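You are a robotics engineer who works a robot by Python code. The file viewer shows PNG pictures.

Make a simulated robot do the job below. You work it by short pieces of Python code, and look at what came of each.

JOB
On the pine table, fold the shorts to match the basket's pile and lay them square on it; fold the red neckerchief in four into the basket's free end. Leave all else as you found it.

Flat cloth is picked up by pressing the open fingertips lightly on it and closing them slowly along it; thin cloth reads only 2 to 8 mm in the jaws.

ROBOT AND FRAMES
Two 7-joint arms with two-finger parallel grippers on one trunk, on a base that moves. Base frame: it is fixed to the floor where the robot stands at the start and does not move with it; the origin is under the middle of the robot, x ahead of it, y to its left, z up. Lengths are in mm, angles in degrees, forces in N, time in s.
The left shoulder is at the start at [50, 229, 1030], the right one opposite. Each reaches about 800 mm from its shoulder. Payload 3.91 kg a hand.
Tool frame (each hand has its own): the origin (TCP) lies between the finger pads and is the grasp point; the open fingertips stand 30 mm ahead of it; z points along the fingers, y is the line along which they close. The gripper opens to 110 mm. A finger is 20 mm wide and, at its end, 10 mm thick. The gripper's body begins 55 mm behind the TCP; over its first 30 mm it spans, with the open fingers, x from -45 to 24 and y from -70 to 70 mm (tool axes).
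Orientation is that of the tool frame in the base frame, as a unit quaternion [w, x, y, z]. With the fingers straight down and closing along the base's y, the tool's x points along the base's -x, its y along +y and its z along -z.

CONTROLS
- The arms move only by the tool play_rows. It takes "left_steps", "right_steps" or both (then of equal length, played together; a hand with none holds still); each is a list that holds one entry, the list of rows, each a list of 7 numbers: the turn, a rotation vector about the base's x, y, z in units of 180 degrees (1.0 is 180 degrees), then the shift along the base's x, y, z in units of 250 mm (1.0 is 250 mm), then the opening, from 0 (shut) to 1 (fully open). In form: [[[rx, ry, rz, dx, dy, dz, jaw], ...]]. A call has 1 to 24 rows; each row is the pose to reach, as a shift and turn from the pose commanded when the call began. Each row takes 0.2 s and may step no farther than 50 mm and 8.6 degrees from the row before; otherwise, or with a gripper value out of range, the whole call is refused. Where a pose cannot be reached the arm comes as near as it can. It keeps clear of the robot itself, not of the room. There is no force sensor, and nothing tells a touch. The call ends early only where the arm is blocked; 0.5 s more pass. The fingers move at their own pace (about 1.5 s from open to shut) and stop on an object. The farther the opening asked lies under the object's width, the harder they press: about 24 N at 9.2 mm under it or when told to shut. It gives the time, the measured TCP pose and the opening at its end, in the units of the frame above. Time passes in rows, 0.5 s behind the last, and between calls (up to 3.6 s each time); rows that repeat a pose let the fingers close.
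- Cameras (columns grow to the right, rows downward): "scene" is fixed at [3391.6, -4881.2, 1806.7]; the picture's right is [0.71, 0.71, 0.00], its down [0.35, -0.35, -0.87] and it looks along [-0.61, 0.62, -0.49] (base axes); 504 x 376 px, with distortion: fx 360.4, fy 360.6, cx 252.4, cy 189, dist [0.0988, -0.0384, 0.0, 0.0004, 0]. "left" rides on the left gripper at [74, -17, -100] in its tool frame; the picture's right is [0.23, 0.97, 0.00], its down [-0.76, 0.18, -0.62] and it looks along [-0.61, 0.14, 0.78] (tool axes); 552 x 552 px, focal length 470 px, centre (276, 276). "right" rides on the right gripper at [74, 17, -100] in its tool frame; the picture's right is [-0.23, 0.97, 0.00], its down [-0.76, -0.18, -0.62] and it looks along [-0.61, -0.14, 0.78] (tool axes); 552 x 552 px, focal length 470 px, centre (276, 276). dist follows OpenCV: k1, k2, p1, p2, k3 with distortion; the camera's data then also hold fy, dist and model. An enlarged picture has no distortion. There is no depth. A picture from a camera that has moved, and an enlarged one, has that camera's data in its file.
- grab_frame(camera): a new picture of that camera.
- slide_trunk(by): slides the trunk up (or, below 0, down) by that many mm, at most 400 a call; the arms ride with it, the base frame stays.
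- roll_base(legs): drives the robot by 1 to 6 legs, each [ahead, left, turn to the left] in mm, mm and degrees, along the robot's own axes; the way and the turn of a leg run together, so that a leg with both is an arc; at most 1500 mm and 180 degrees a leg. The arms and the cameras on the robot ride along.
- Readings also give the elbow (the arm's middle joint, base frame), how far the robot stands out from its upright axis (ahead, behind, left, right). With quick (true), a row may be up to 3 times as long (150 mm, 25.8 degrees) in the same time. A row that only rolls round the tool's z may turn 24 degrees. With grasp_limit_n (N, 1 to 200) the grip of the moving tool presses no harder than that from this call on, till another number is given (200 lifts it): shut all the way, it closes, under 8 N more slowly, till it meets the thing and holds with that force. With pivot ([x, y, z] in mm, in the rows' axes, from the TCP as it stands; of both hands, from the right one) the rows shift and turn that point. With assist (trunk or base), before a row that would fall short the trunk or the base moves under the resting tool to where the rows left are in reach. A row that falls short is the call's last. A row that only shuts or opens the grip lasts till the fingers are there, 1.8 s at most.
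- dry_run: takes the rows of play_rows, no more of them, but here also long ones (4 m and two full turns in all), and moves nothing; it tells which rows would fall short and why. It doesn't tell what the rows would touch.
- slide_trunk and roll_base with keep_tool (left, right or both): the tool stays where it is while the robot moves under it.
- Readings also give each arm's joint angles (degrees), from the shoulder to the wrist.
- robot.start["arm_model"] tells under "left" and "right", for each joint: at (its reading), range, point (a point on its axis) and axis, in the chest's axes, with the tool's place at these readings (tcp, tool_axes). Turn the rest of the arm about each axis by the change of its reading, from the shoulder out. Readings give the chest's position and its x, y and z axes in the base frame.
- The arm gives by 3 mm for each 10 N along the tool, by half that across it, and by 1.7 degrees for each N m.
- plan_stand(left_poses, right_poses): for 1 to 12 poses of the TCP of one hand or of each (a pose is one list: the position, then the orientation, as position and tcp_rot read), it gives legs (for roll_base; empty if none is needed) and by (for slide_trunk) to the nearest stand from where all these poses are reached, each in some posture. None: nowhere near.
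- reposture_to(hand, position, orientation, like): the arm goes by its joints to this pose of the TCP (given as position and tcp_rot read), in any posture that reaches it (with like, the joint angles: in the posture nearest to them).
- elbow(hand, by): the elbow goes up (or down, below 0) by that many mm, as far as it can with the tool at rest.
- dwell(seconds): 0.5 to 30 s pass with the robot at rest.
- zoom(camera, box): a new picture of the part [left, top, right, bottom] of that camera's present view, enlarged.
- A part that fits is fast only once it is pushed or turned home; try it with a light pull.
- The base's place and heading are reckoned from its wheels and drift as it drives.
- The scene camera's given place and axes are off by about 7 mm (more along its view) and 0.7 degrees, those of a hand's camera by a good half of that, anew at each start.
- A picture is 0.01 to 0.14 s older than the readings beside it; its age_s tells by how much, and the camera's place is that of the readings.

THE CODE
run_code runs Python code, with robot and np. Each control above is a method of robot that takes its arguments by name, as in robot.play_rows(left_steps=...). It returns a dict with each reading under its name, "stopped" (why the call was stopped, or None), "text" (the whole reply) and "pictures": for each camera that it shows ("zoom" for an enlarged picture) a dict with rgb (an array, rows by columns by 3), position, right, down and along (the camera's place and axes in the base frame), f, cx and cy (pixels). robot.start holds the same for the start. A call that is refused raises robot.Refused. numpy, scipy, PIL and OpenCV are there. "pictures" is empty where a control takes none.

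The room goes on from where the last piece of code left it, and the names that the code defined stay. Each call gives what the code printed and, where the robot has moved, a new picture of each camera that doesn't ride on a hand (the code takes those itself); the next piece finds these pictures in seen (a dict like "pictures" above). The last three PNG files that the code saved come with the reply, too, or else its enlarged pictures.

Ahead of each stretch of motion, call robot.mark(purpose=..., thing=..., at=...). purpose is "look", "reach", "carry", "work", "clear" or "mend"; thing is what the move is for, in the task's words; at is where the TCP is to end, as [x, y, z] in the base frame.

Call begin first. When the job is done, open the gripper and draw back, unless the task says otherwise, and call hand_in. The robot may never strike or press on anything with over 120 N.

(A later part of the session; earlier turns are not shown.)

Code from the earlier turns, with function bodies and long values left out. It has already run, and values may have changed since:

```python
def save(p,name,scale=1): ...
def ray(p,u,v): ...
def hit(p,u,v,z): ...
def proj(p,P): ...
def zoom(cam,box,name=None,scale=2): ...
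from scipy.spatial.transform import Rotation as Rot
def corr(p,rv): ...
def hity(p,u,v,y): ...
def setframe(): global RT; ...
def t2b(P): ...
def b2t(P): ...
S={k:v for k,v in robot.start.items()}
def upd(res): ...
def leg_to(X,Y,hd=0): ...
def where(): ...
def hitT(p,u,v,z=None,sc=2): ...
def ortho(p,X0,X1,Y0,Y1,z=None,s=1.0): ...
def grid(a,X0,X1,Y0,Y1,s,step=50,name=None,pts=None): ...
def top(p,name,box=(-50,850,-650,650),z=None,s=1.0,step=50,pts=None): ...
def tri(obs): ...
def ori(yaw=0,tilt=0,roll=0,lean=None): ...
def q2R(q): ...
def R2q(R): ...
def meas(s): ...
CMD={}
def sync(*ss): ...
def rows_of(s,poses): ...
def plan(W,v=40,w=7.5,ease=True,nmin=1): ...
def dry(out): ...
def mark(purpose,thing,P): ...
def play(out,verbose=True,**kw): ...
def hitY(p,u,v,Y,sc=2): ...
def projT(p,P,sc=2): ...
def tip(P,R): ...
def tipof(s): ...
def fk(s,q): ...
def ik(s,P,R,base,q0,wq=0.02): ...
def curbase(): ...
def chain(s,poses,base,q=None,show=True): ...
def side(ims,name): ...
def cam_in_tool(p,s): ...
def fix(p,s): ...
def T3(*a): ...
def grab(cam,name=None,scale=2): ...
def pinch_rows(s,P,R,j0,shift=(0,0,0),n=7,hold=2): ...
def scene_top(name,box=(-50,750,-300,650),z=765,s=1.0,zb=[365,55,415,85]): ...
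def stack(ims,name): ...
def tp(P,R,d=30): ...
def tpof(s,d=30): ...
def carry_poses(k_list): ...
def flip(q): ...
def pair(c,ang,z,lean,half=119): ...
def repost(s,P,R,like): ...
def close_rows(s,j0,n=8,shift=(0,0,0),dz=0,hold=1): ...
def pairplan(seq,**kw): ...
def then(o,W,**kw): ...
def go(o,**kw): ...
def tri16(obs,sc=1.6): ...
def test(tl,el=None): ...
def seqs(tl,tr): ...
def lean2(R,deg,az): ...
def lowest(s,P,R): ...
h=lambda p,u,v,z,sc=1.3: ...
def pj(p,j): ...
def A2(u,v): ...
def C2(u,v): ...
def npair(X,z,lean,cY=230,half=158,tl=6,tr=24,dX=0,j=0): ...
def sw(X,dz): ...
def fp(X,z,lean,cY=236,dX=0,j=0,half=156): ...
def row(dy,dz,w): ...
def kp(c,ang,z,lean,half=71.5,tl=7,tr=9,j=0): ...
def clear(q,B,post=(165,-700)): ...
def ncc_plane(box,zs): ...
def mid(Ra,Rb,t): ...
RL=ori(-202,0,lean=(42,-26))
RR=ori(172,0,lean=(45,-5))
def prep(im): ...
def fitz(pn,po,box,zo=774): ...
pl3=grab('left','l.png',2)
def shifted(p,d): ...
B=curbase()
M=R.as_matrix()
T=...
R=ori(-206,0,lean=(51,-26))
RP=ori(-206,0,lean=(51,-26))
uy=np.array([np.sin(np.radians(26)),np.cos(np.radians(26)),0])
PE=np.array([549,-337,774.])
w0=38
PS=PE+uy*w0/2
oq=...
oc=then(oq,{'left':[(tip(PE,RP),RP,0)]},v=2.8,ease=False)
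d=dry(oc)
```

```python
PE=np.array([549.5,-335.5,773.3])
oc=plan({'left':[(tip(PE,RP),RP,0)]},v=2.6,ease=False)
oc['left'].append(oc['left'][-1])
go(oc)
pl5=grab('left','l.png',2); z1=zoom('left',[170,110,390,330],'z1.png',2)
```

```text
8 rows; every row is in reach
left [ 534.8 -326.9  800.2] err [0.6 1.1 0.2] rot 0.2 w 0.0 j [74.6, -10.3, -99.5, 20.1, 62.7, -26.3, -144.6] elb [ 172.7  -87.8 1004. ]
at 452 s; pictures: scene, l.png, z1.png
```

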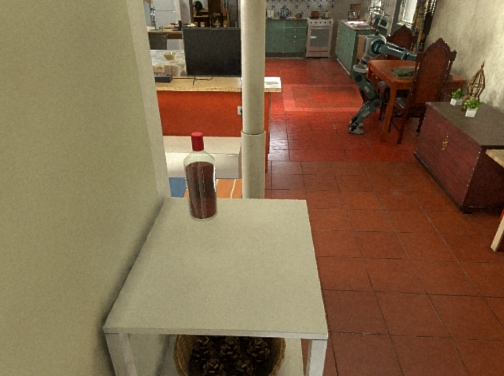

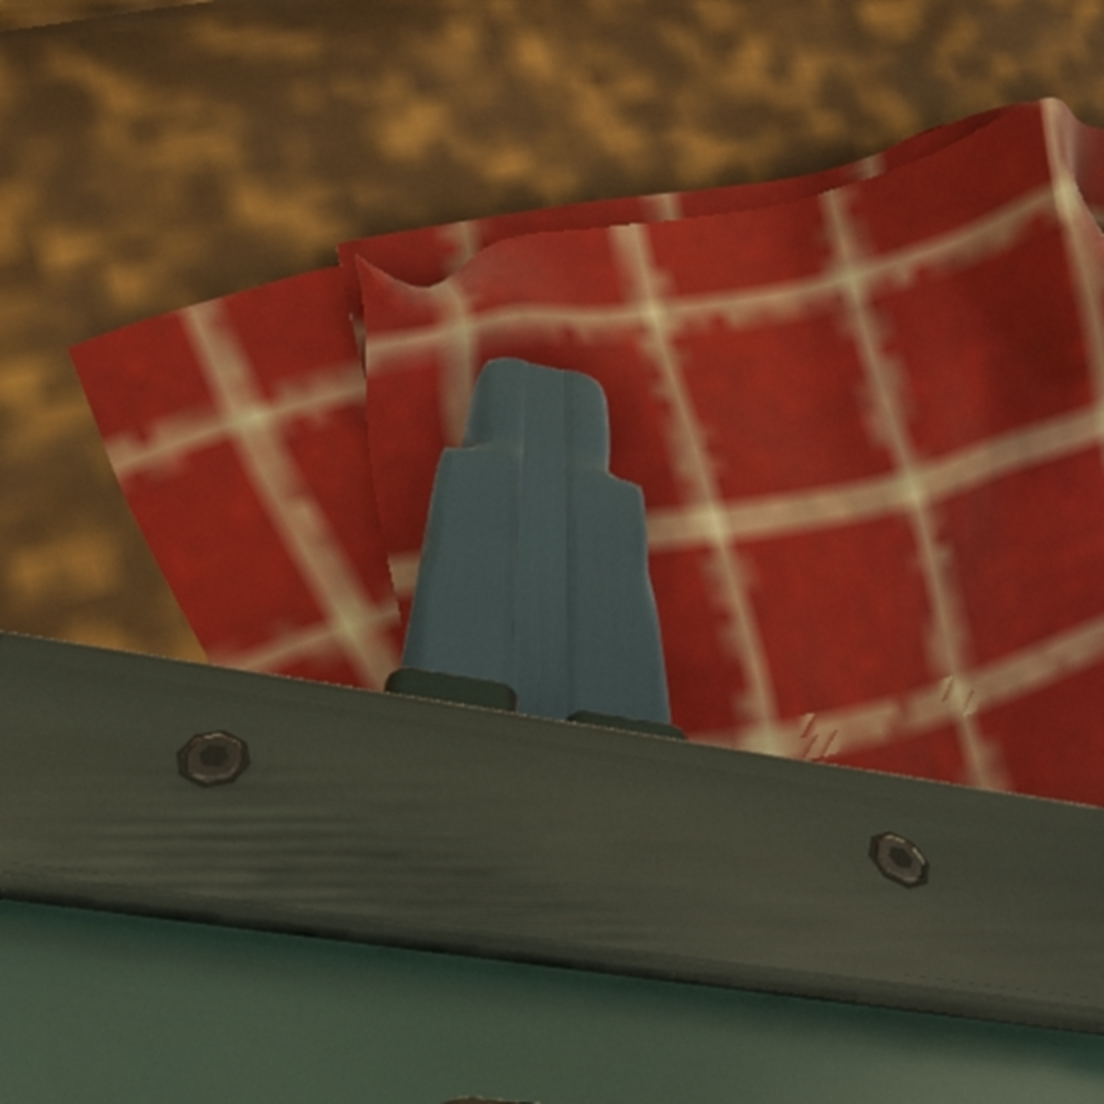

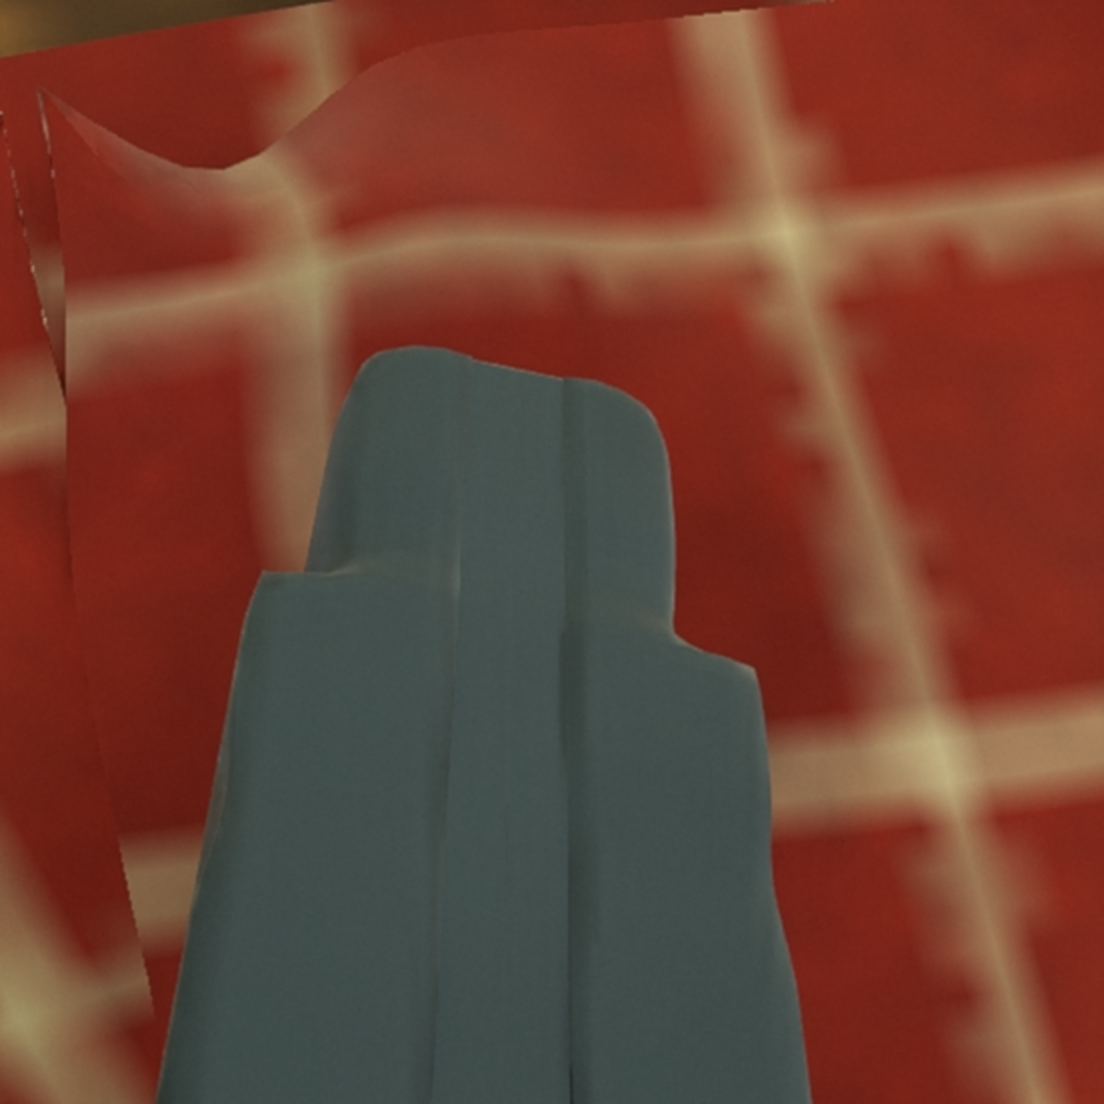

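```python
PR1=np.array([549,-459,777.5]); PR2=np.array([549,-458,768.5])
PL1=np.array([549.5,-335,773.3]); PL2=np.array([549.5,-334.5,770.3])
mark('mend','red neckerchief',tip(PR2,RR))
oq=plan({'left':[(tip(PL1,RP),RP,0),(tip(PL2,RP),RP,0)],'right':[(tip(PR1,RR),RR,0),(tip(PR2,RR),RR,0)]},v=5)
go(oq)
pl6=grab('left','l.png',2); pr6=grab('right','r.png',2)
```

```text
6 rows; every row is in reach
left [ 534.1 -326.7  798.1] err [-0.1  0.4  1.1] rot 0.3 w 0.0 j [74.3, -10.4, -99.5, 19.7, 62.7, -25.8, -144.7] elb [ 171.8  -88.3 1002.8]
right [ 535.3 -457.1  799.2] err [0.4 0.2 2.4] rot 0.3 w 0.0 j [75.4, 7.3, -91.9, 28.4, 64.1, -33.5, -146.0] elb [ 113.4 -486.1 1008.9]
at 454 s; pictures: scene, l.png, r.png
```

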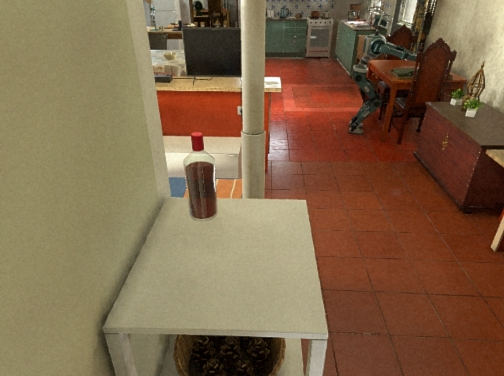

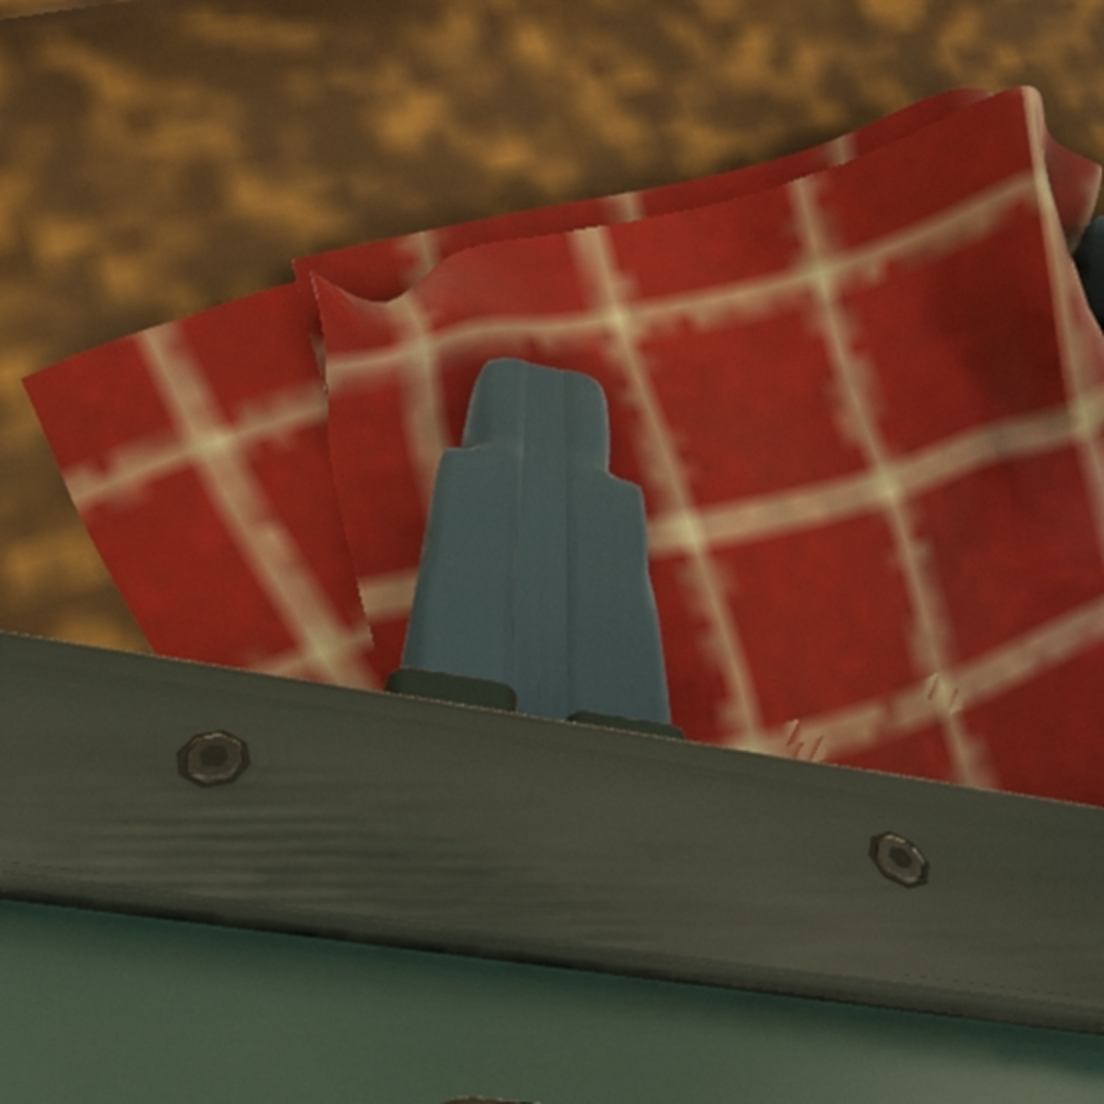

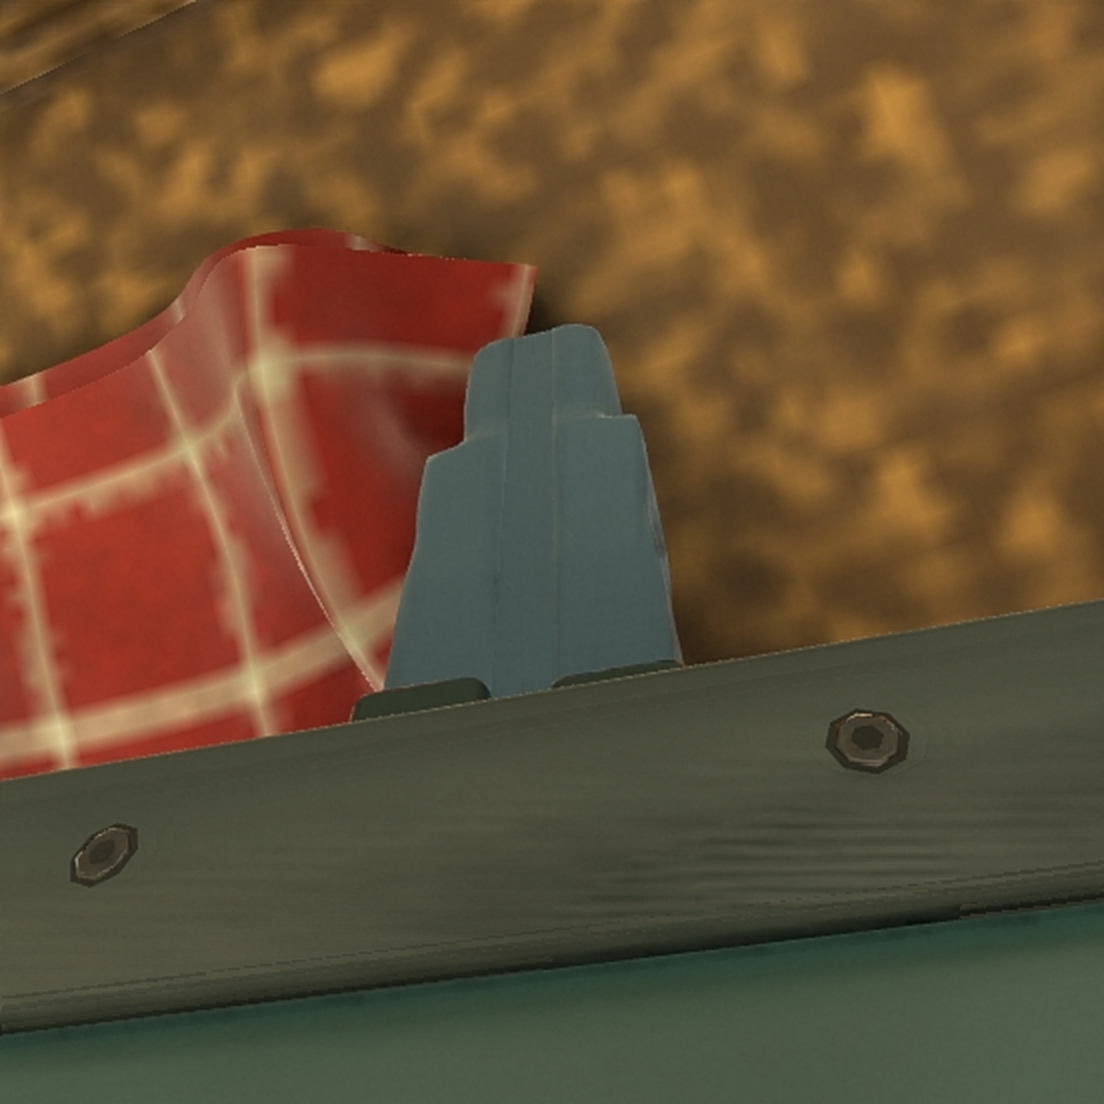

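```python
PL3=PL2+[0,9,0]
mark('mend','red neckerchief',tip(PL2+[0,26,0],RP))
go(plan({'left':[(tip(PL3,RP),RP,0)]},v=4))
pl7=grab('left','l.png',2); pr7=grab('right','r.png',2)
from PIL import Image
def pair(pa,pb,box,z,name,s=4):
    a=ortho(pa,*box,z=z,s=s); b=ortho(pb,*box,z=z,s=s)
    Image.fromarray(np.vstack([a,b])).save(name)
pair(pl6,pl7,(500,620,-470,-240),772,'t.png')
print(hitT(pl6,23,379,770.5),hitT(pl6,293,261,772))
```

```text
4 rows; every row is in reach
left [ 534.3 -317.8  797.9] err [0.1 0.3 0.9] rot 0.3 w 0.0 j [75.0, -7.0, -100.7, 25.3, 59.7, -26.5, -140.0] elb [ 179.4  -70.5 1004.9]
[ 584.3 -261.   770.5] [ 594.7 -306.4  772. ]
at 455 s; pictures: scene, l.png, r.png, t.png
```

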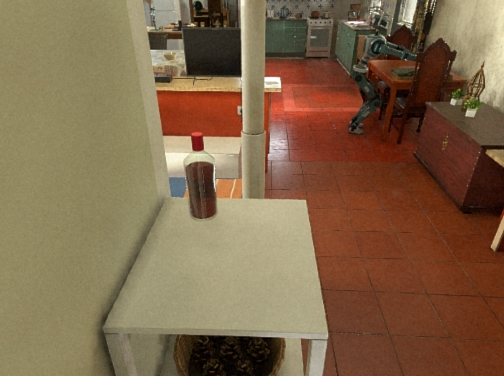

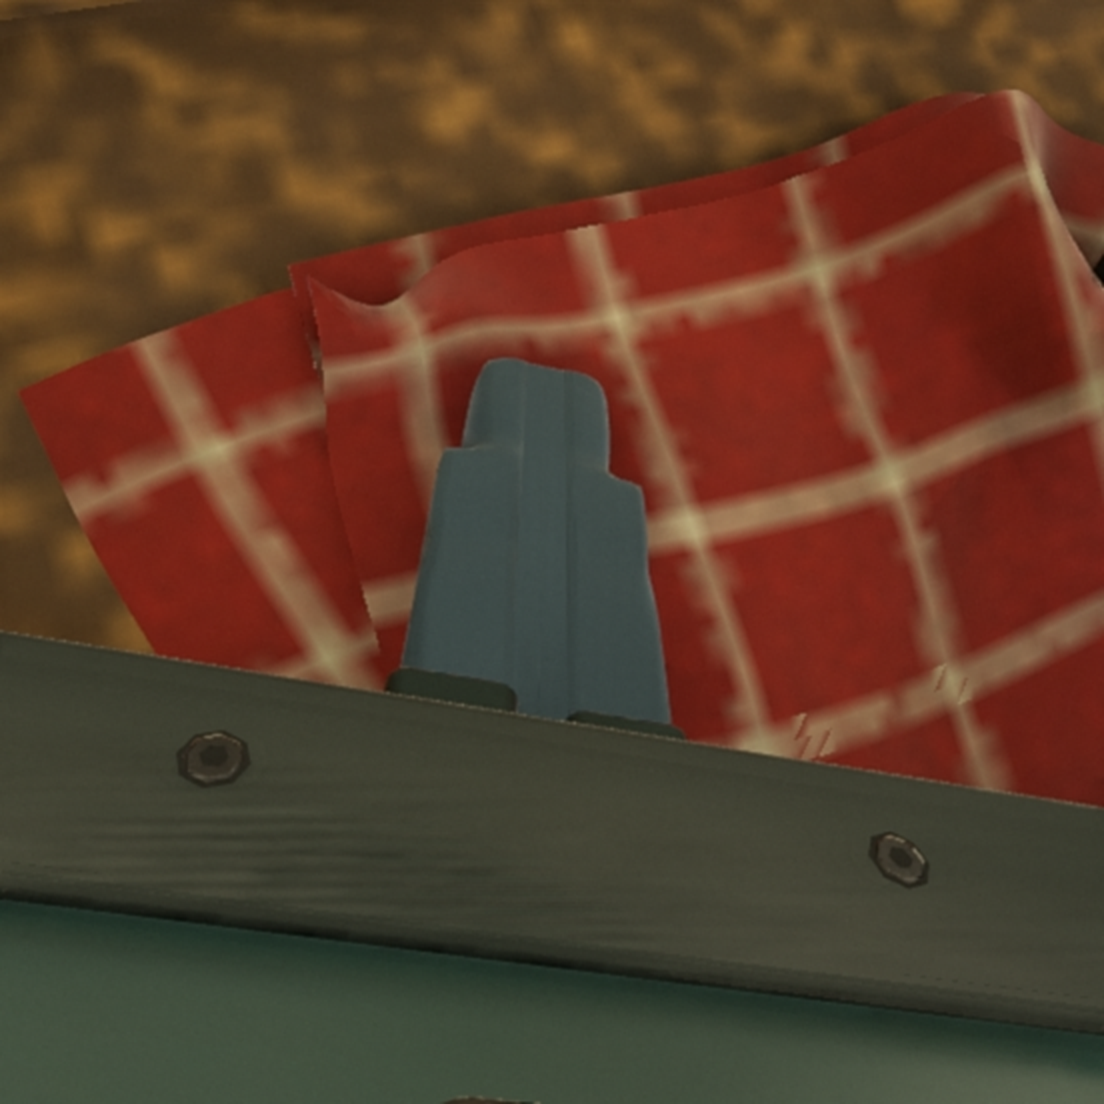

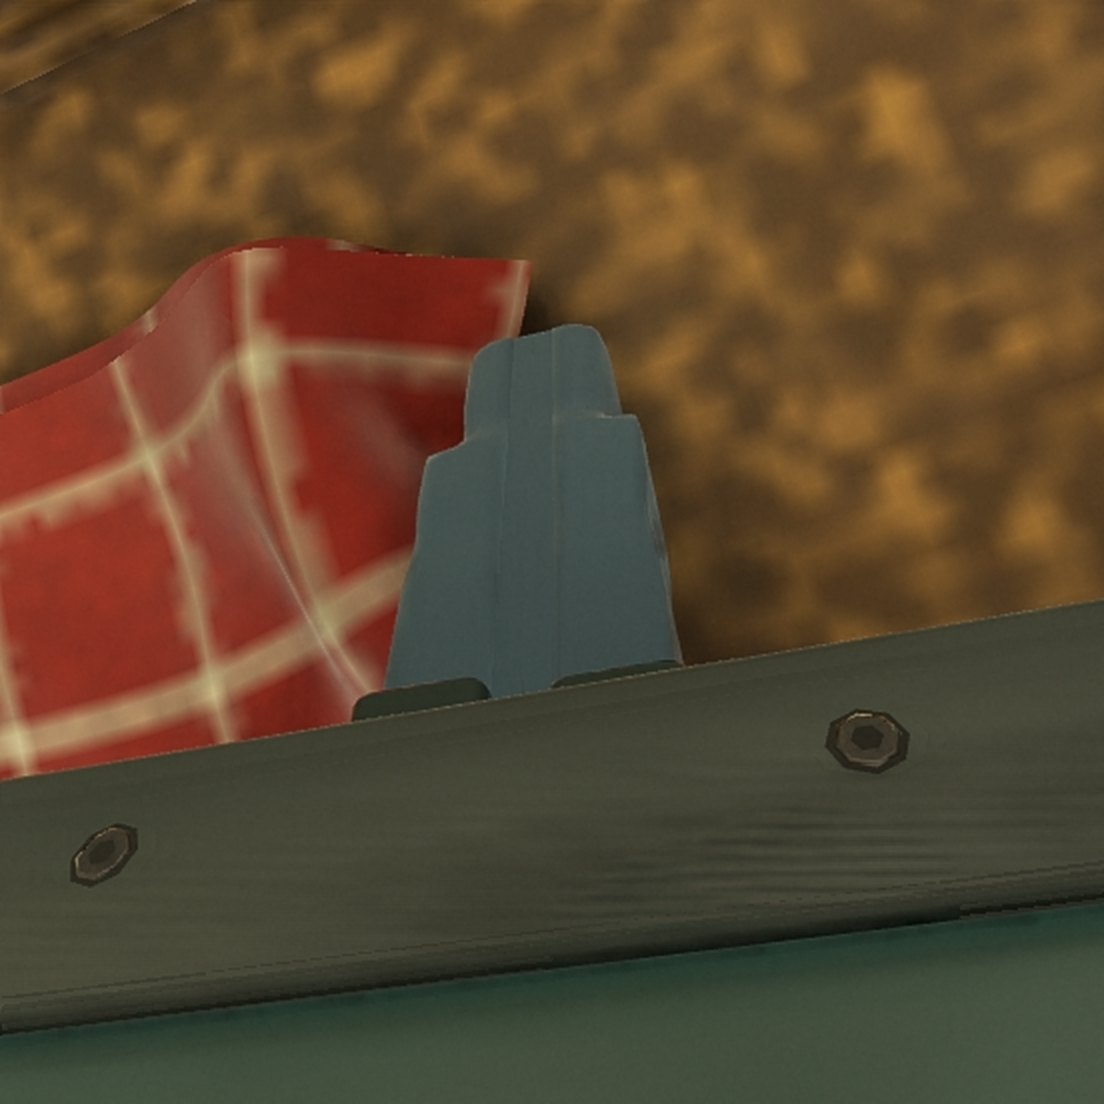

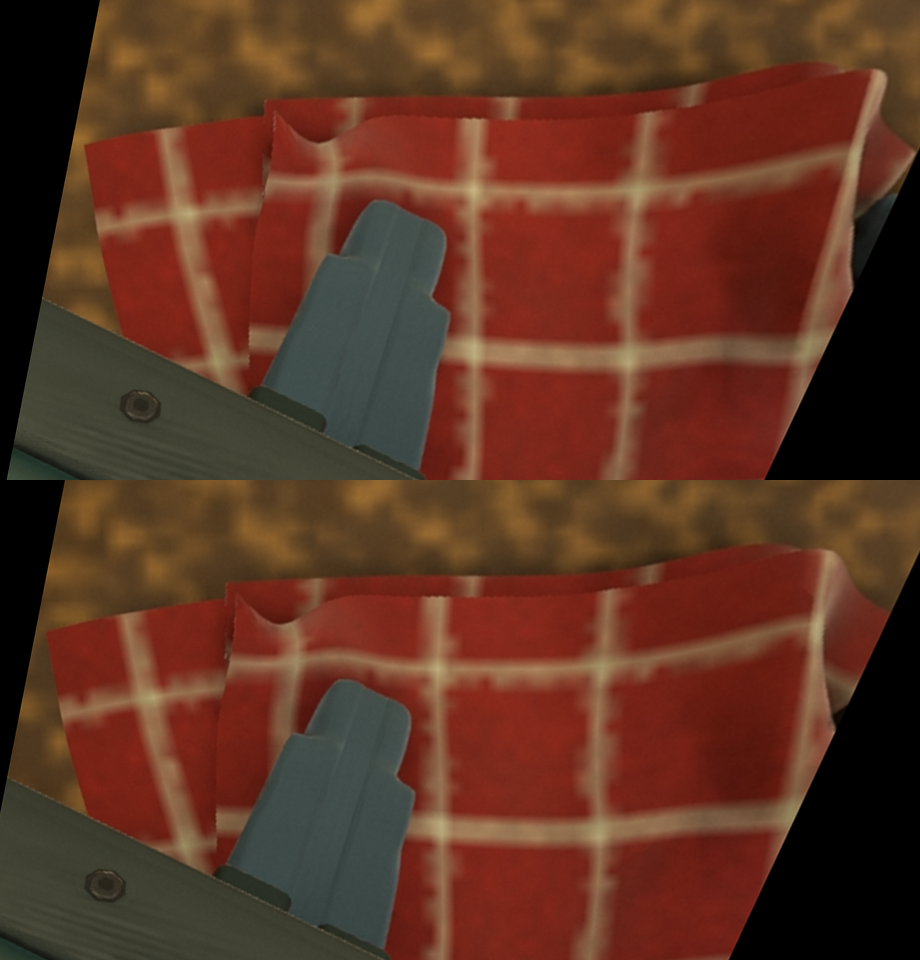

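```python
def bodylow(T,R,yw=70):
    M=R.as_matrix(); pts=np.array([(x,y,z) for x in(-45,24) for y in(-yw,yw) for z in(-55,-85)])@M.T+T
    return pts[np.argmin(pts[:,2])]
def side(R):  # sign of tool y that points to the table's right
    return -np.sign(R.as_matrix()[1,1])
def pinT(P,R,w):
    "TCP such that the right finger's contact (3 mm in from its outer face, on the low edge) is at P"
    M=R.as_matrix(); return np.array(P,float)-M@np.array([-10,side(R)*(w/2+7),30])
def lfing(T,R,w):
    M=R.as_matrix(); return [T+M@np.array([-10,-side(R)*(w/2+a),30]) for a in (0,10)]
B=curbase(); res=[]
for L in (38,40,42,44,46):
  for yaw in (172,160,150,140):
    for phi in (0,6,12,18,24):
        R=Rot.from_euler('x',phi,degrees=True)*ori(yaw,0,lean=(L,-5))
        tilt=np.degrees(np.arcsin(-side(R)*R.as_matrix()[2,1]))
        if not 21<tilt<28: continue
        T=pinT((545,-465,769),R,28)
        q,e,er,el=ik('right',T,R,B,np.array(S['right_joint angles']))
        print(L,yaw,phi,'tilt',round(tilt,1),'e',round(e,1),np.round(q),'body',np.round(bodylow(T,R)),'lf',np.round(lfing(T,R,28)[0]),'elb',np.round(el))
```

```text
38 172 24 tilt 25.6 e 12.6 [  73.    9.  -71.   21.   90.  -42. -172.] body [ 459. -519.  793.] lf [ 549. -434.  784.] elb [ 111. -492. 1006.]
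38 160 18 tilt 26.3 e 8.6 [  76.    2.  -67.    8.   86.  -42. -169.] body [ 453. -506.  796.] lf [ 555. -435.  785.] elb [ 123. -452. 1019.]
38 150 12 tilt 25.9 e 8.0 [  76.    0.  -70.    8.   81.  -41. -155.] body [ 449. -493.  799.] lf [ 559. -437.  784.] elb [ 124. -445. 1020.]
38 140 6 tilt 25.6 e 7.8 [  77.   -1.  -76.    8.   77.  -40. -141.] body [ 447. -480.  800.] lf [ 563. -439.  784.] elb [ 125. -437. 1021.]
40 172 24 tilt 25.7 e 8.5 [  73.    9.  -71.   22.   90.  -40. -172.] body [ 458. -518.  790.] lf [ 549. -434.  784.] elb [ 110. -493. 1003.]
40 160 12 tilt 21.1 e 1.8 [  76.   -0.  -73.    8.   83.  -39. -164.] body [ 452. -502.  797.] lf [ 555. -434.  782.] elb [ 124. -443. 1017.]
40 160 18 tilt 26.8 e 4.0 [  75.    2.  -68.    8.   87.  -40. -169.] body [ 452. -505.  793.] lf [ 555. -435.  785.] elb [ 123. -452. 1017.]
40 150 6 tilt 21.2 e 1.9 [  76.   -1.  -77.    8.   78.  -38. -150.] body [ 448. -489.  798.] lf [ 559. -436.  782.] elb [ 125. -435. 1018.]
40 150 12 tilt 26.6 e 3.5 [  76.    0.  -72.    8.   82.  -39. -155.] body [ 448. -492.  795.] lf [ 559. -437.  785.] elb [ 124. -444. 1018.]
40 140 0 tilt 21.6 e 2.3 [  76.   -3.  -82.    8.   73.  -38. -136.] body [ 445. -476.  798.] lf [ 563. -438.  782.] elb [ 125. -427. 1018.]
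40 140 6 tilt 26.6 e 3.2 [  76.   -1.  -77.    8.   78.  -38. -141.] body [ 445. -479.  796.] lf [ 563. -439.  785.] elb [ 125. -437. 1019.]
42 172 24 tilt 25.8 e 4.6 [  72.   10.  -71.   23.   90.  -38. -172.] body [ 456. -517.  788.] lf [ 549. -434.  784.] elb [ 109. -495. 1000.]
42 160 12 tilt 21.5 e 0.0 [  74.    5.  -78.   19.   80.  -37. -155.] body [ 451. -501.  794.] lf [ 555. -434.  782.] elb [ 117. -471. 1009.]
42 160 18 tilt 27.2 e 0.1 [  74.    4.  -70.   12.   87.  -38. -165.] body [ 451. -504.  790.] lf [ 555. -435.  785.] elb [ 119. -463. 1010.]
42 150 6 tilt 21.9 e 0.0 [  75.    4.  -82.   19.   75.  -37. -140.] body [ 447. -489.  795.] lf [ 559. -436.  782.] elb [ 119. -463. 1011.]
42 150 12 tilt 27.3 e 0.0 [  75.    4.  -76.   15.   82.  -37. -149.] body [ 447. -492.  792.] lf [ 559. -437.  785.] elb [ 120. -462. 1011.]
42 140 0 tilt 22.6 e 0.0 [  76.    2.  -86.   18.   70.  -37. -127.] body [ 445. -476.  794.] lf [ 562. -438.  782.] elb [ 121. -454. 1013.]
42 140 6 tilt 27.6 e 0.0 [  75.    3.  -80.   16.   76.  -36. -134.] body [ 445. -479.  793.] lf [ 562. -439.  785.] elb [ 121. -457. 1013.]
44 172 24 tilt 25.9 e 0.8 [  72.   10.  -71.   23.   90.  -35. -172.] body [ 455. -515.  785.] lf [ 549. -434.  784.] elb [ 108. -496.  997.]
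44 160 12 tilt 21.9 e 0.0 [  74.    9.  -81.   26.   77.  -34. -148.] body [ 450. -500.  791.] lf [ 554. -434.  782.] elb [ 112. -489. 1005.]
44 160 18 tilt 27.6 e 0.0 [  73.    9.  -74.   23.   84.  -35. -156.] body [ 450. -503.  787.] lf [ 554. -435.  785.] elb [ 111. -489. 1001.]
44 150 6 tilt 22.6 e 0.0 [  75.    7.  -85.   26.   71.  -35. -133.] body [ 446. -489.  791.] lf [ 558. -436.  782.] elb [ 115. -481. 1008.]
44 150 12 tilt 28.0 e 0.0 [  74.    8.  -79.   24.   78.  -34. -141.] body [ 446. -491.  789.] lf [ 558. -437.  785.] elb [ 113. -485. 1005.]
44 140 0 tilt 23.5 e 0.0 [  75.    6.  -87.   25.   65.  -36. -119.] body [ 444. -476.  791.] lf [ 562. -438.  783.] elb [ 117. -473. 1010.]
46 172 24 tilt 26.0 e 0.0 [  71.   12.  -72.   28.   87.  -33. -168.] body [ 454. -514.  782.] lf [ 549. -434.  784.] elb [ 103. -506.  991.]
46 160 12 tilt 22.3 e 0.0 [  73.   11.  -83.   31.   74.  -32. -142.] body [ 449. -500.  788.] lf [ 554. -434.  782.] elb [ 108. -500. 1002.]
46 150 6 tilt 23.2 e 0.0 [  74.   10.  -86.   30.   67.  -33. -127.] body [ 445. -488.  788.] lf [ 558. -436.  783.] elb [ 111. -493. 1006.]
46 140 0 tilt 24.4 e 0.0 [  75.    8.  -88.   30.   60.  -34. -113.] body [ 443. -476.  787.] lf [ 561. -438.  783.] elb [ 114. -485. 1007.]
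at 455 s; pictures: none, as the robot has not moved
```

```python
RS=Rot.from_euler('x',15,degrees=True)*ori(158,0,lean=(43,-5)); wS=28
print(np.degrees(np.arcsin(-side(RS)*RS.as_matrix()[2,1])))
H=np.array([546,-467,788.])
oq=plan({'right':[(tip((549,-459,781),RR),RR,0),(pinT(H,RS,wS),RS,wS/110)]},v=[7,8],w=5)
o2=then(oq,{'right':[(pinT((546,-466,768),RS,wS),RS,wS/110),(pinT((546,-446,768),RS,wS),RS,wS/110)]},v=7)
d=dry(o2)
for P,R,j in oq['right']: print(np.round(P),np.round(bodylow(P,R)),[np.round(a) for a in lfing(P,R,j*110)])
if 'every row' in d['text']:
    mark('mend','red neckerchief',pinT(H,RS,wS))
    go(oq)
    pl8=grab('left','l.png',2); pr8=grab('right','r.png',2)
    top(pr8,'t.png',box=(500,630,-530,-340),z=780,s=5,step=10)
```

```text
25.74377193289376
16 rows; every row is in reach
[ 535. -458.  801.] [ 456. -519.  806.] [array([ 549., -458.,  773.]), array([ 550., -448.,  773.])]
[ 535. -458.  807.] [ 456. -519.  812.] [array([ 549., -459.,  779.]), array([ 550., -449.,  779.])]
[ 535. -458.  811.] [ 455. -518.  814.] [array([ 549., -457.,  783.]), array([ 551., -447.,  784.])]
[ 535. -458.  815.] [ 454. -516.  814.] [array([ 550., -453.,  787.]), array([ 551., -443.,  789.])]
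[ 536. -458.  818.] [ 452. -513.  814.] [array([ 551., -449.,  791.]), array([ 553., -439.,  794.])]
[ 536. -458.  821.] [ 452. -510.  813.] [array([ 552., -445.,  795.]), array([ 554., -436.,  798.])]
[ 537. -458.  823.] [ 451. -507.  812.] [array([ 553., -442.,  799.]), array([ 556., -433.,  802.])]
[ 538. -458.  824.] [ 450. -504.  810.] [array([ 555., -439.,  802.]), array([ 558., -430.,  806.])]
[ 539. -458.  824.] [ 450. -502.  809.] [array([ 556., -437.,  803.]), array([ 559., -429.,  808.])]
9 rows; every row is in reach
right [ 538.5 -458.7  824.7] err [-0.1 -0.5  0.5] rot 0.2 w 28.2 j [75.3, 7.9, -76.6, 23.1, 80.8, -37.5, -150.9] elb [ 114.1 -489.5 1013.9]
at 457 s; pictures: scene, l.png, r.png, t.png
```

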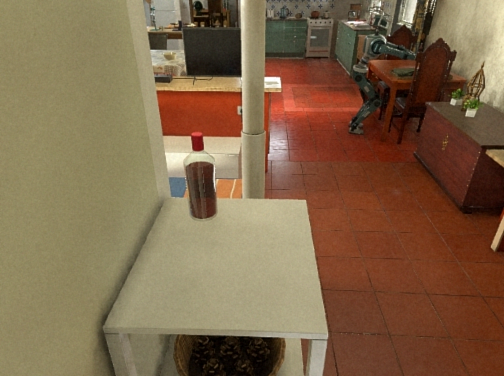

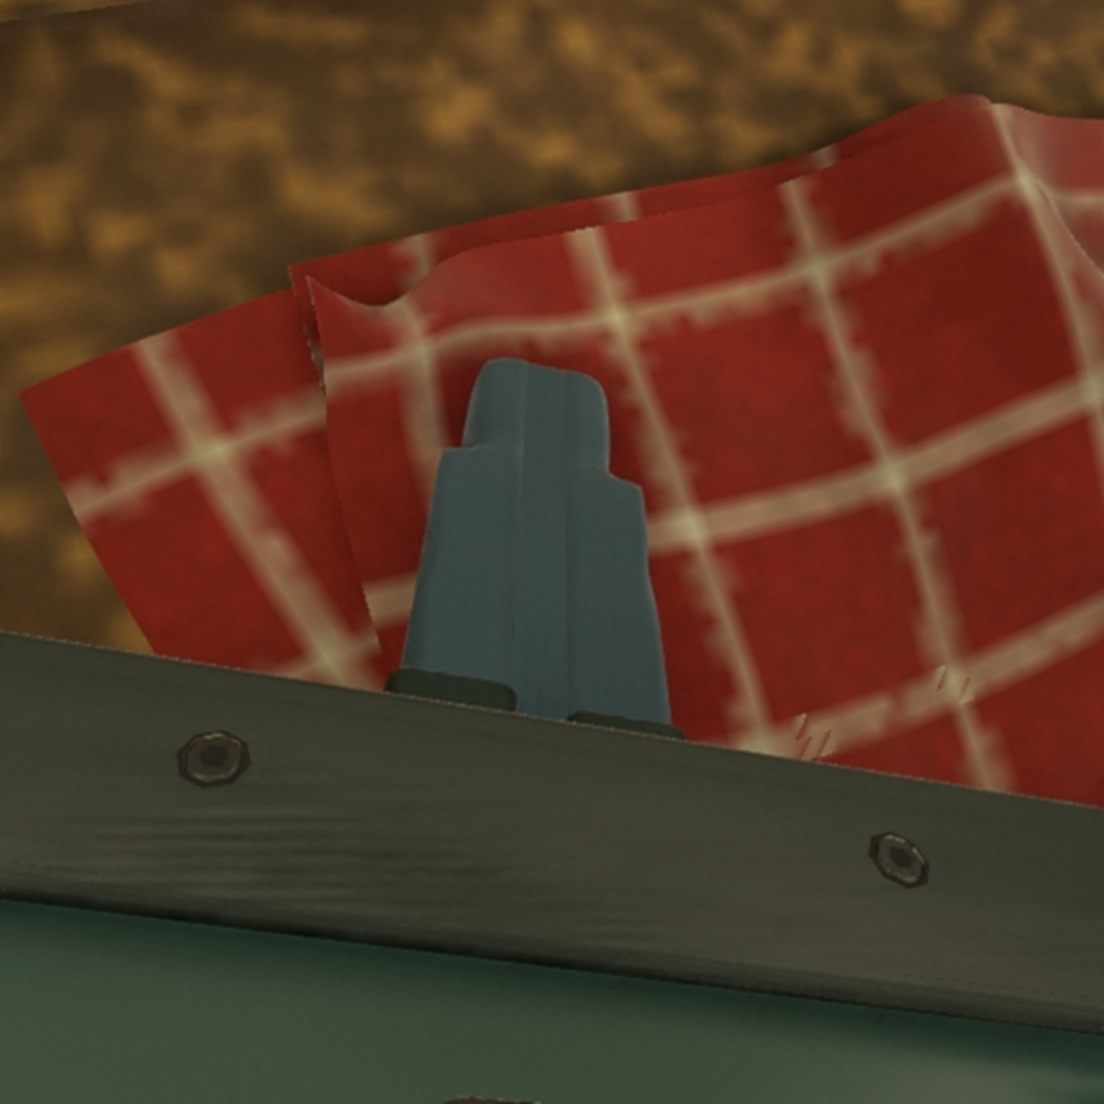

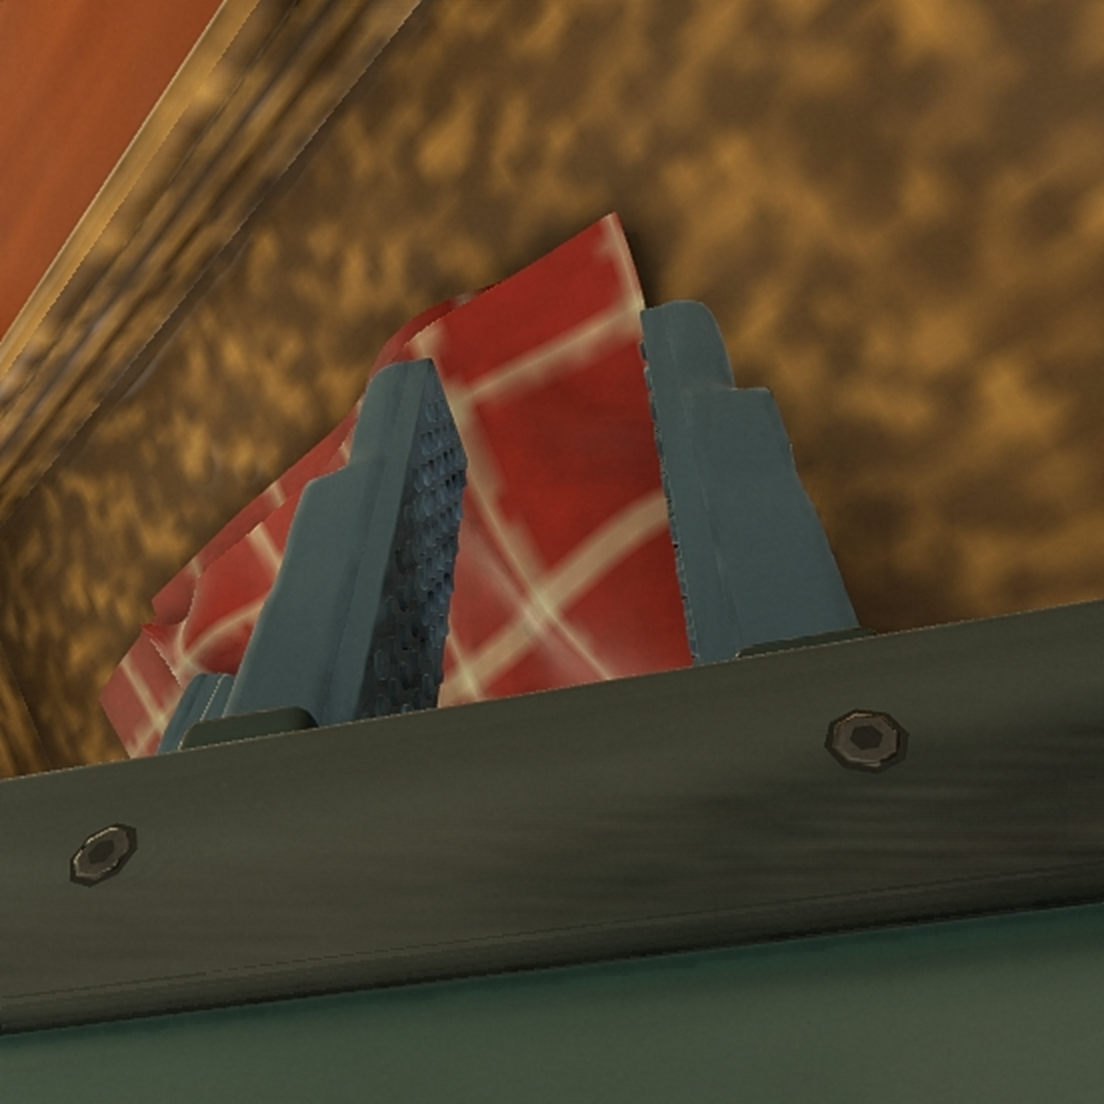

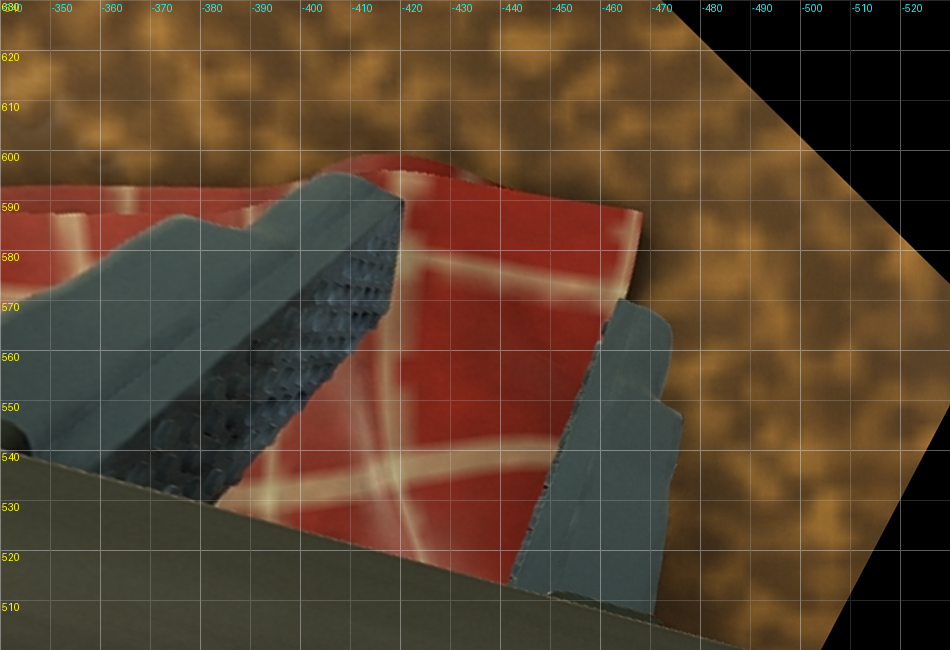

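```python
for a,b in (((1022,182),(462,400)),((1095,390),(540,612)),((997,104),(430,322)),((893,474),(465,688))):
    print(tri([(pl8,*a),(pr8,*b)]))
RS2=Rot.from_euler('x',16,degrees=True)*ori(155,0,lean=(45,-5)); w2=16
print(np.degrees(np.arcsin(-side(RS2)*RS2.as_matrix()[2,1])))
C0=np.array([549,-457,768.]); C1=np.array([549,-443,768.])
oq=plan({'right':[(pinT(C0+[0,-3,17],RS2,w2),RS2,w2/110),(pinT(C0,RS2,w2),RS2,w2/110)]},v=[4,6],w=4)
oq=then(oq,{'right':[(pinT(C1,RS2,w2),RS2,w2/110)]},v=5)
for P,R,j in oq['right']: print(np.round(P),np.round(bodylow(P,R)),[np.round(a) for a in lfing(P,R,j*110)],round(float(j)*110))
d=dry(oq)
```

```text
(array([ 576.1, -426.8,  785.7]), [0.0, 0.0])
(array([ 534.5, -422.5,  787.5]), [0.7, 0.7])
(array([ 592.3, -428.4,  785.7]), [0.2, 0.2])
(array([ 531. , -387.9,  775.5]), [1.2, 1.2])
28.992487627140953
[ 539. -458.  822.] [ 450. -500.  806.] [array([ 556., -439.,  801.]), array([ 560., -430.,  805.])] 24
[ 539. -458.  819.] [ 449. -497.  800.] [array([ 556., -441.,  797.]), array([ 560., -433.,  801.])] 17
[ 539. -457.  815.] [ 449. -496.  795.] [array([ 556., -441.,  792.]), array([ 560., -433.,  797.])] 16
[ 539. -456.  810.] [ 449. -495.  790.] [array([ 556., -440.,  787.]), array([ 560., -432.,  792.])] 16
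[ 539. -455.  804.] [ 449. -494.  785.] [array([ 556., -439.,  782.]), array([ 560., -431.,  787.])] 16
[ 539. -455.  801.] [ 449. -493.  782.] [array([ 556., -438.,  779.]), array([ 560., -430.,  784.])] 16
[ 539. -452.  801.] [ 449. -491.  782.] [array([ 556., -436.,  779.]), array([ 560., -427.,  784.])] 16
[ 539. -447.  801.] [ 449. -486.  782.] [array([ 556., -431.,  779.]), array([ 560., -423.,  784.])] 16
[ 539. -443.  801.] [ 449. -481.  782.] [array([ 556., -426.,  779.]), array([ 560., -418.,  784.])] 16
[ 539. -441.  801.] [ 449. -479.  782.] [array([ 556., -424.,  779.]), array([ 560., -416.,  784.])] 16
10 rows; every row is in reach
at 457 s; pictures: scene
```

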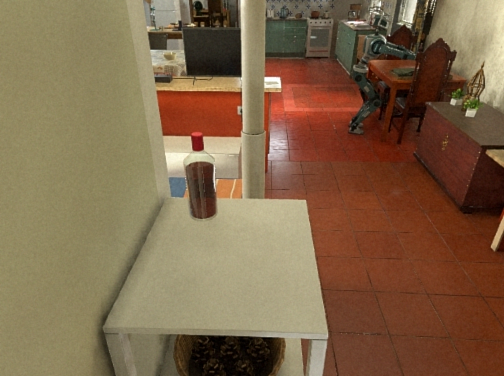

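```python
mark('mend','red neckerchief',pinT(C1,RS2,w2))
go(oq)
pl9=grab('left','l.png',2); pr9=grab('right','r.png',2)
top(pr9,'t.png',box=(500,630,-530,-340),z=778,s=5,step=10)
```

```text
10 rows; every row is in reach
right [ 540.7 -441.8  806.4] err [ 1.7 -1.3  4.9] rot 0.5 w 15.8 j [73.1, 5.6, -76.3, 21.6, 78.9, -32.9, -146.5] elb [ 113.1 -477.5 1002. ]
at 460 s; pictures: scene, l.png, r.png, t.png
```

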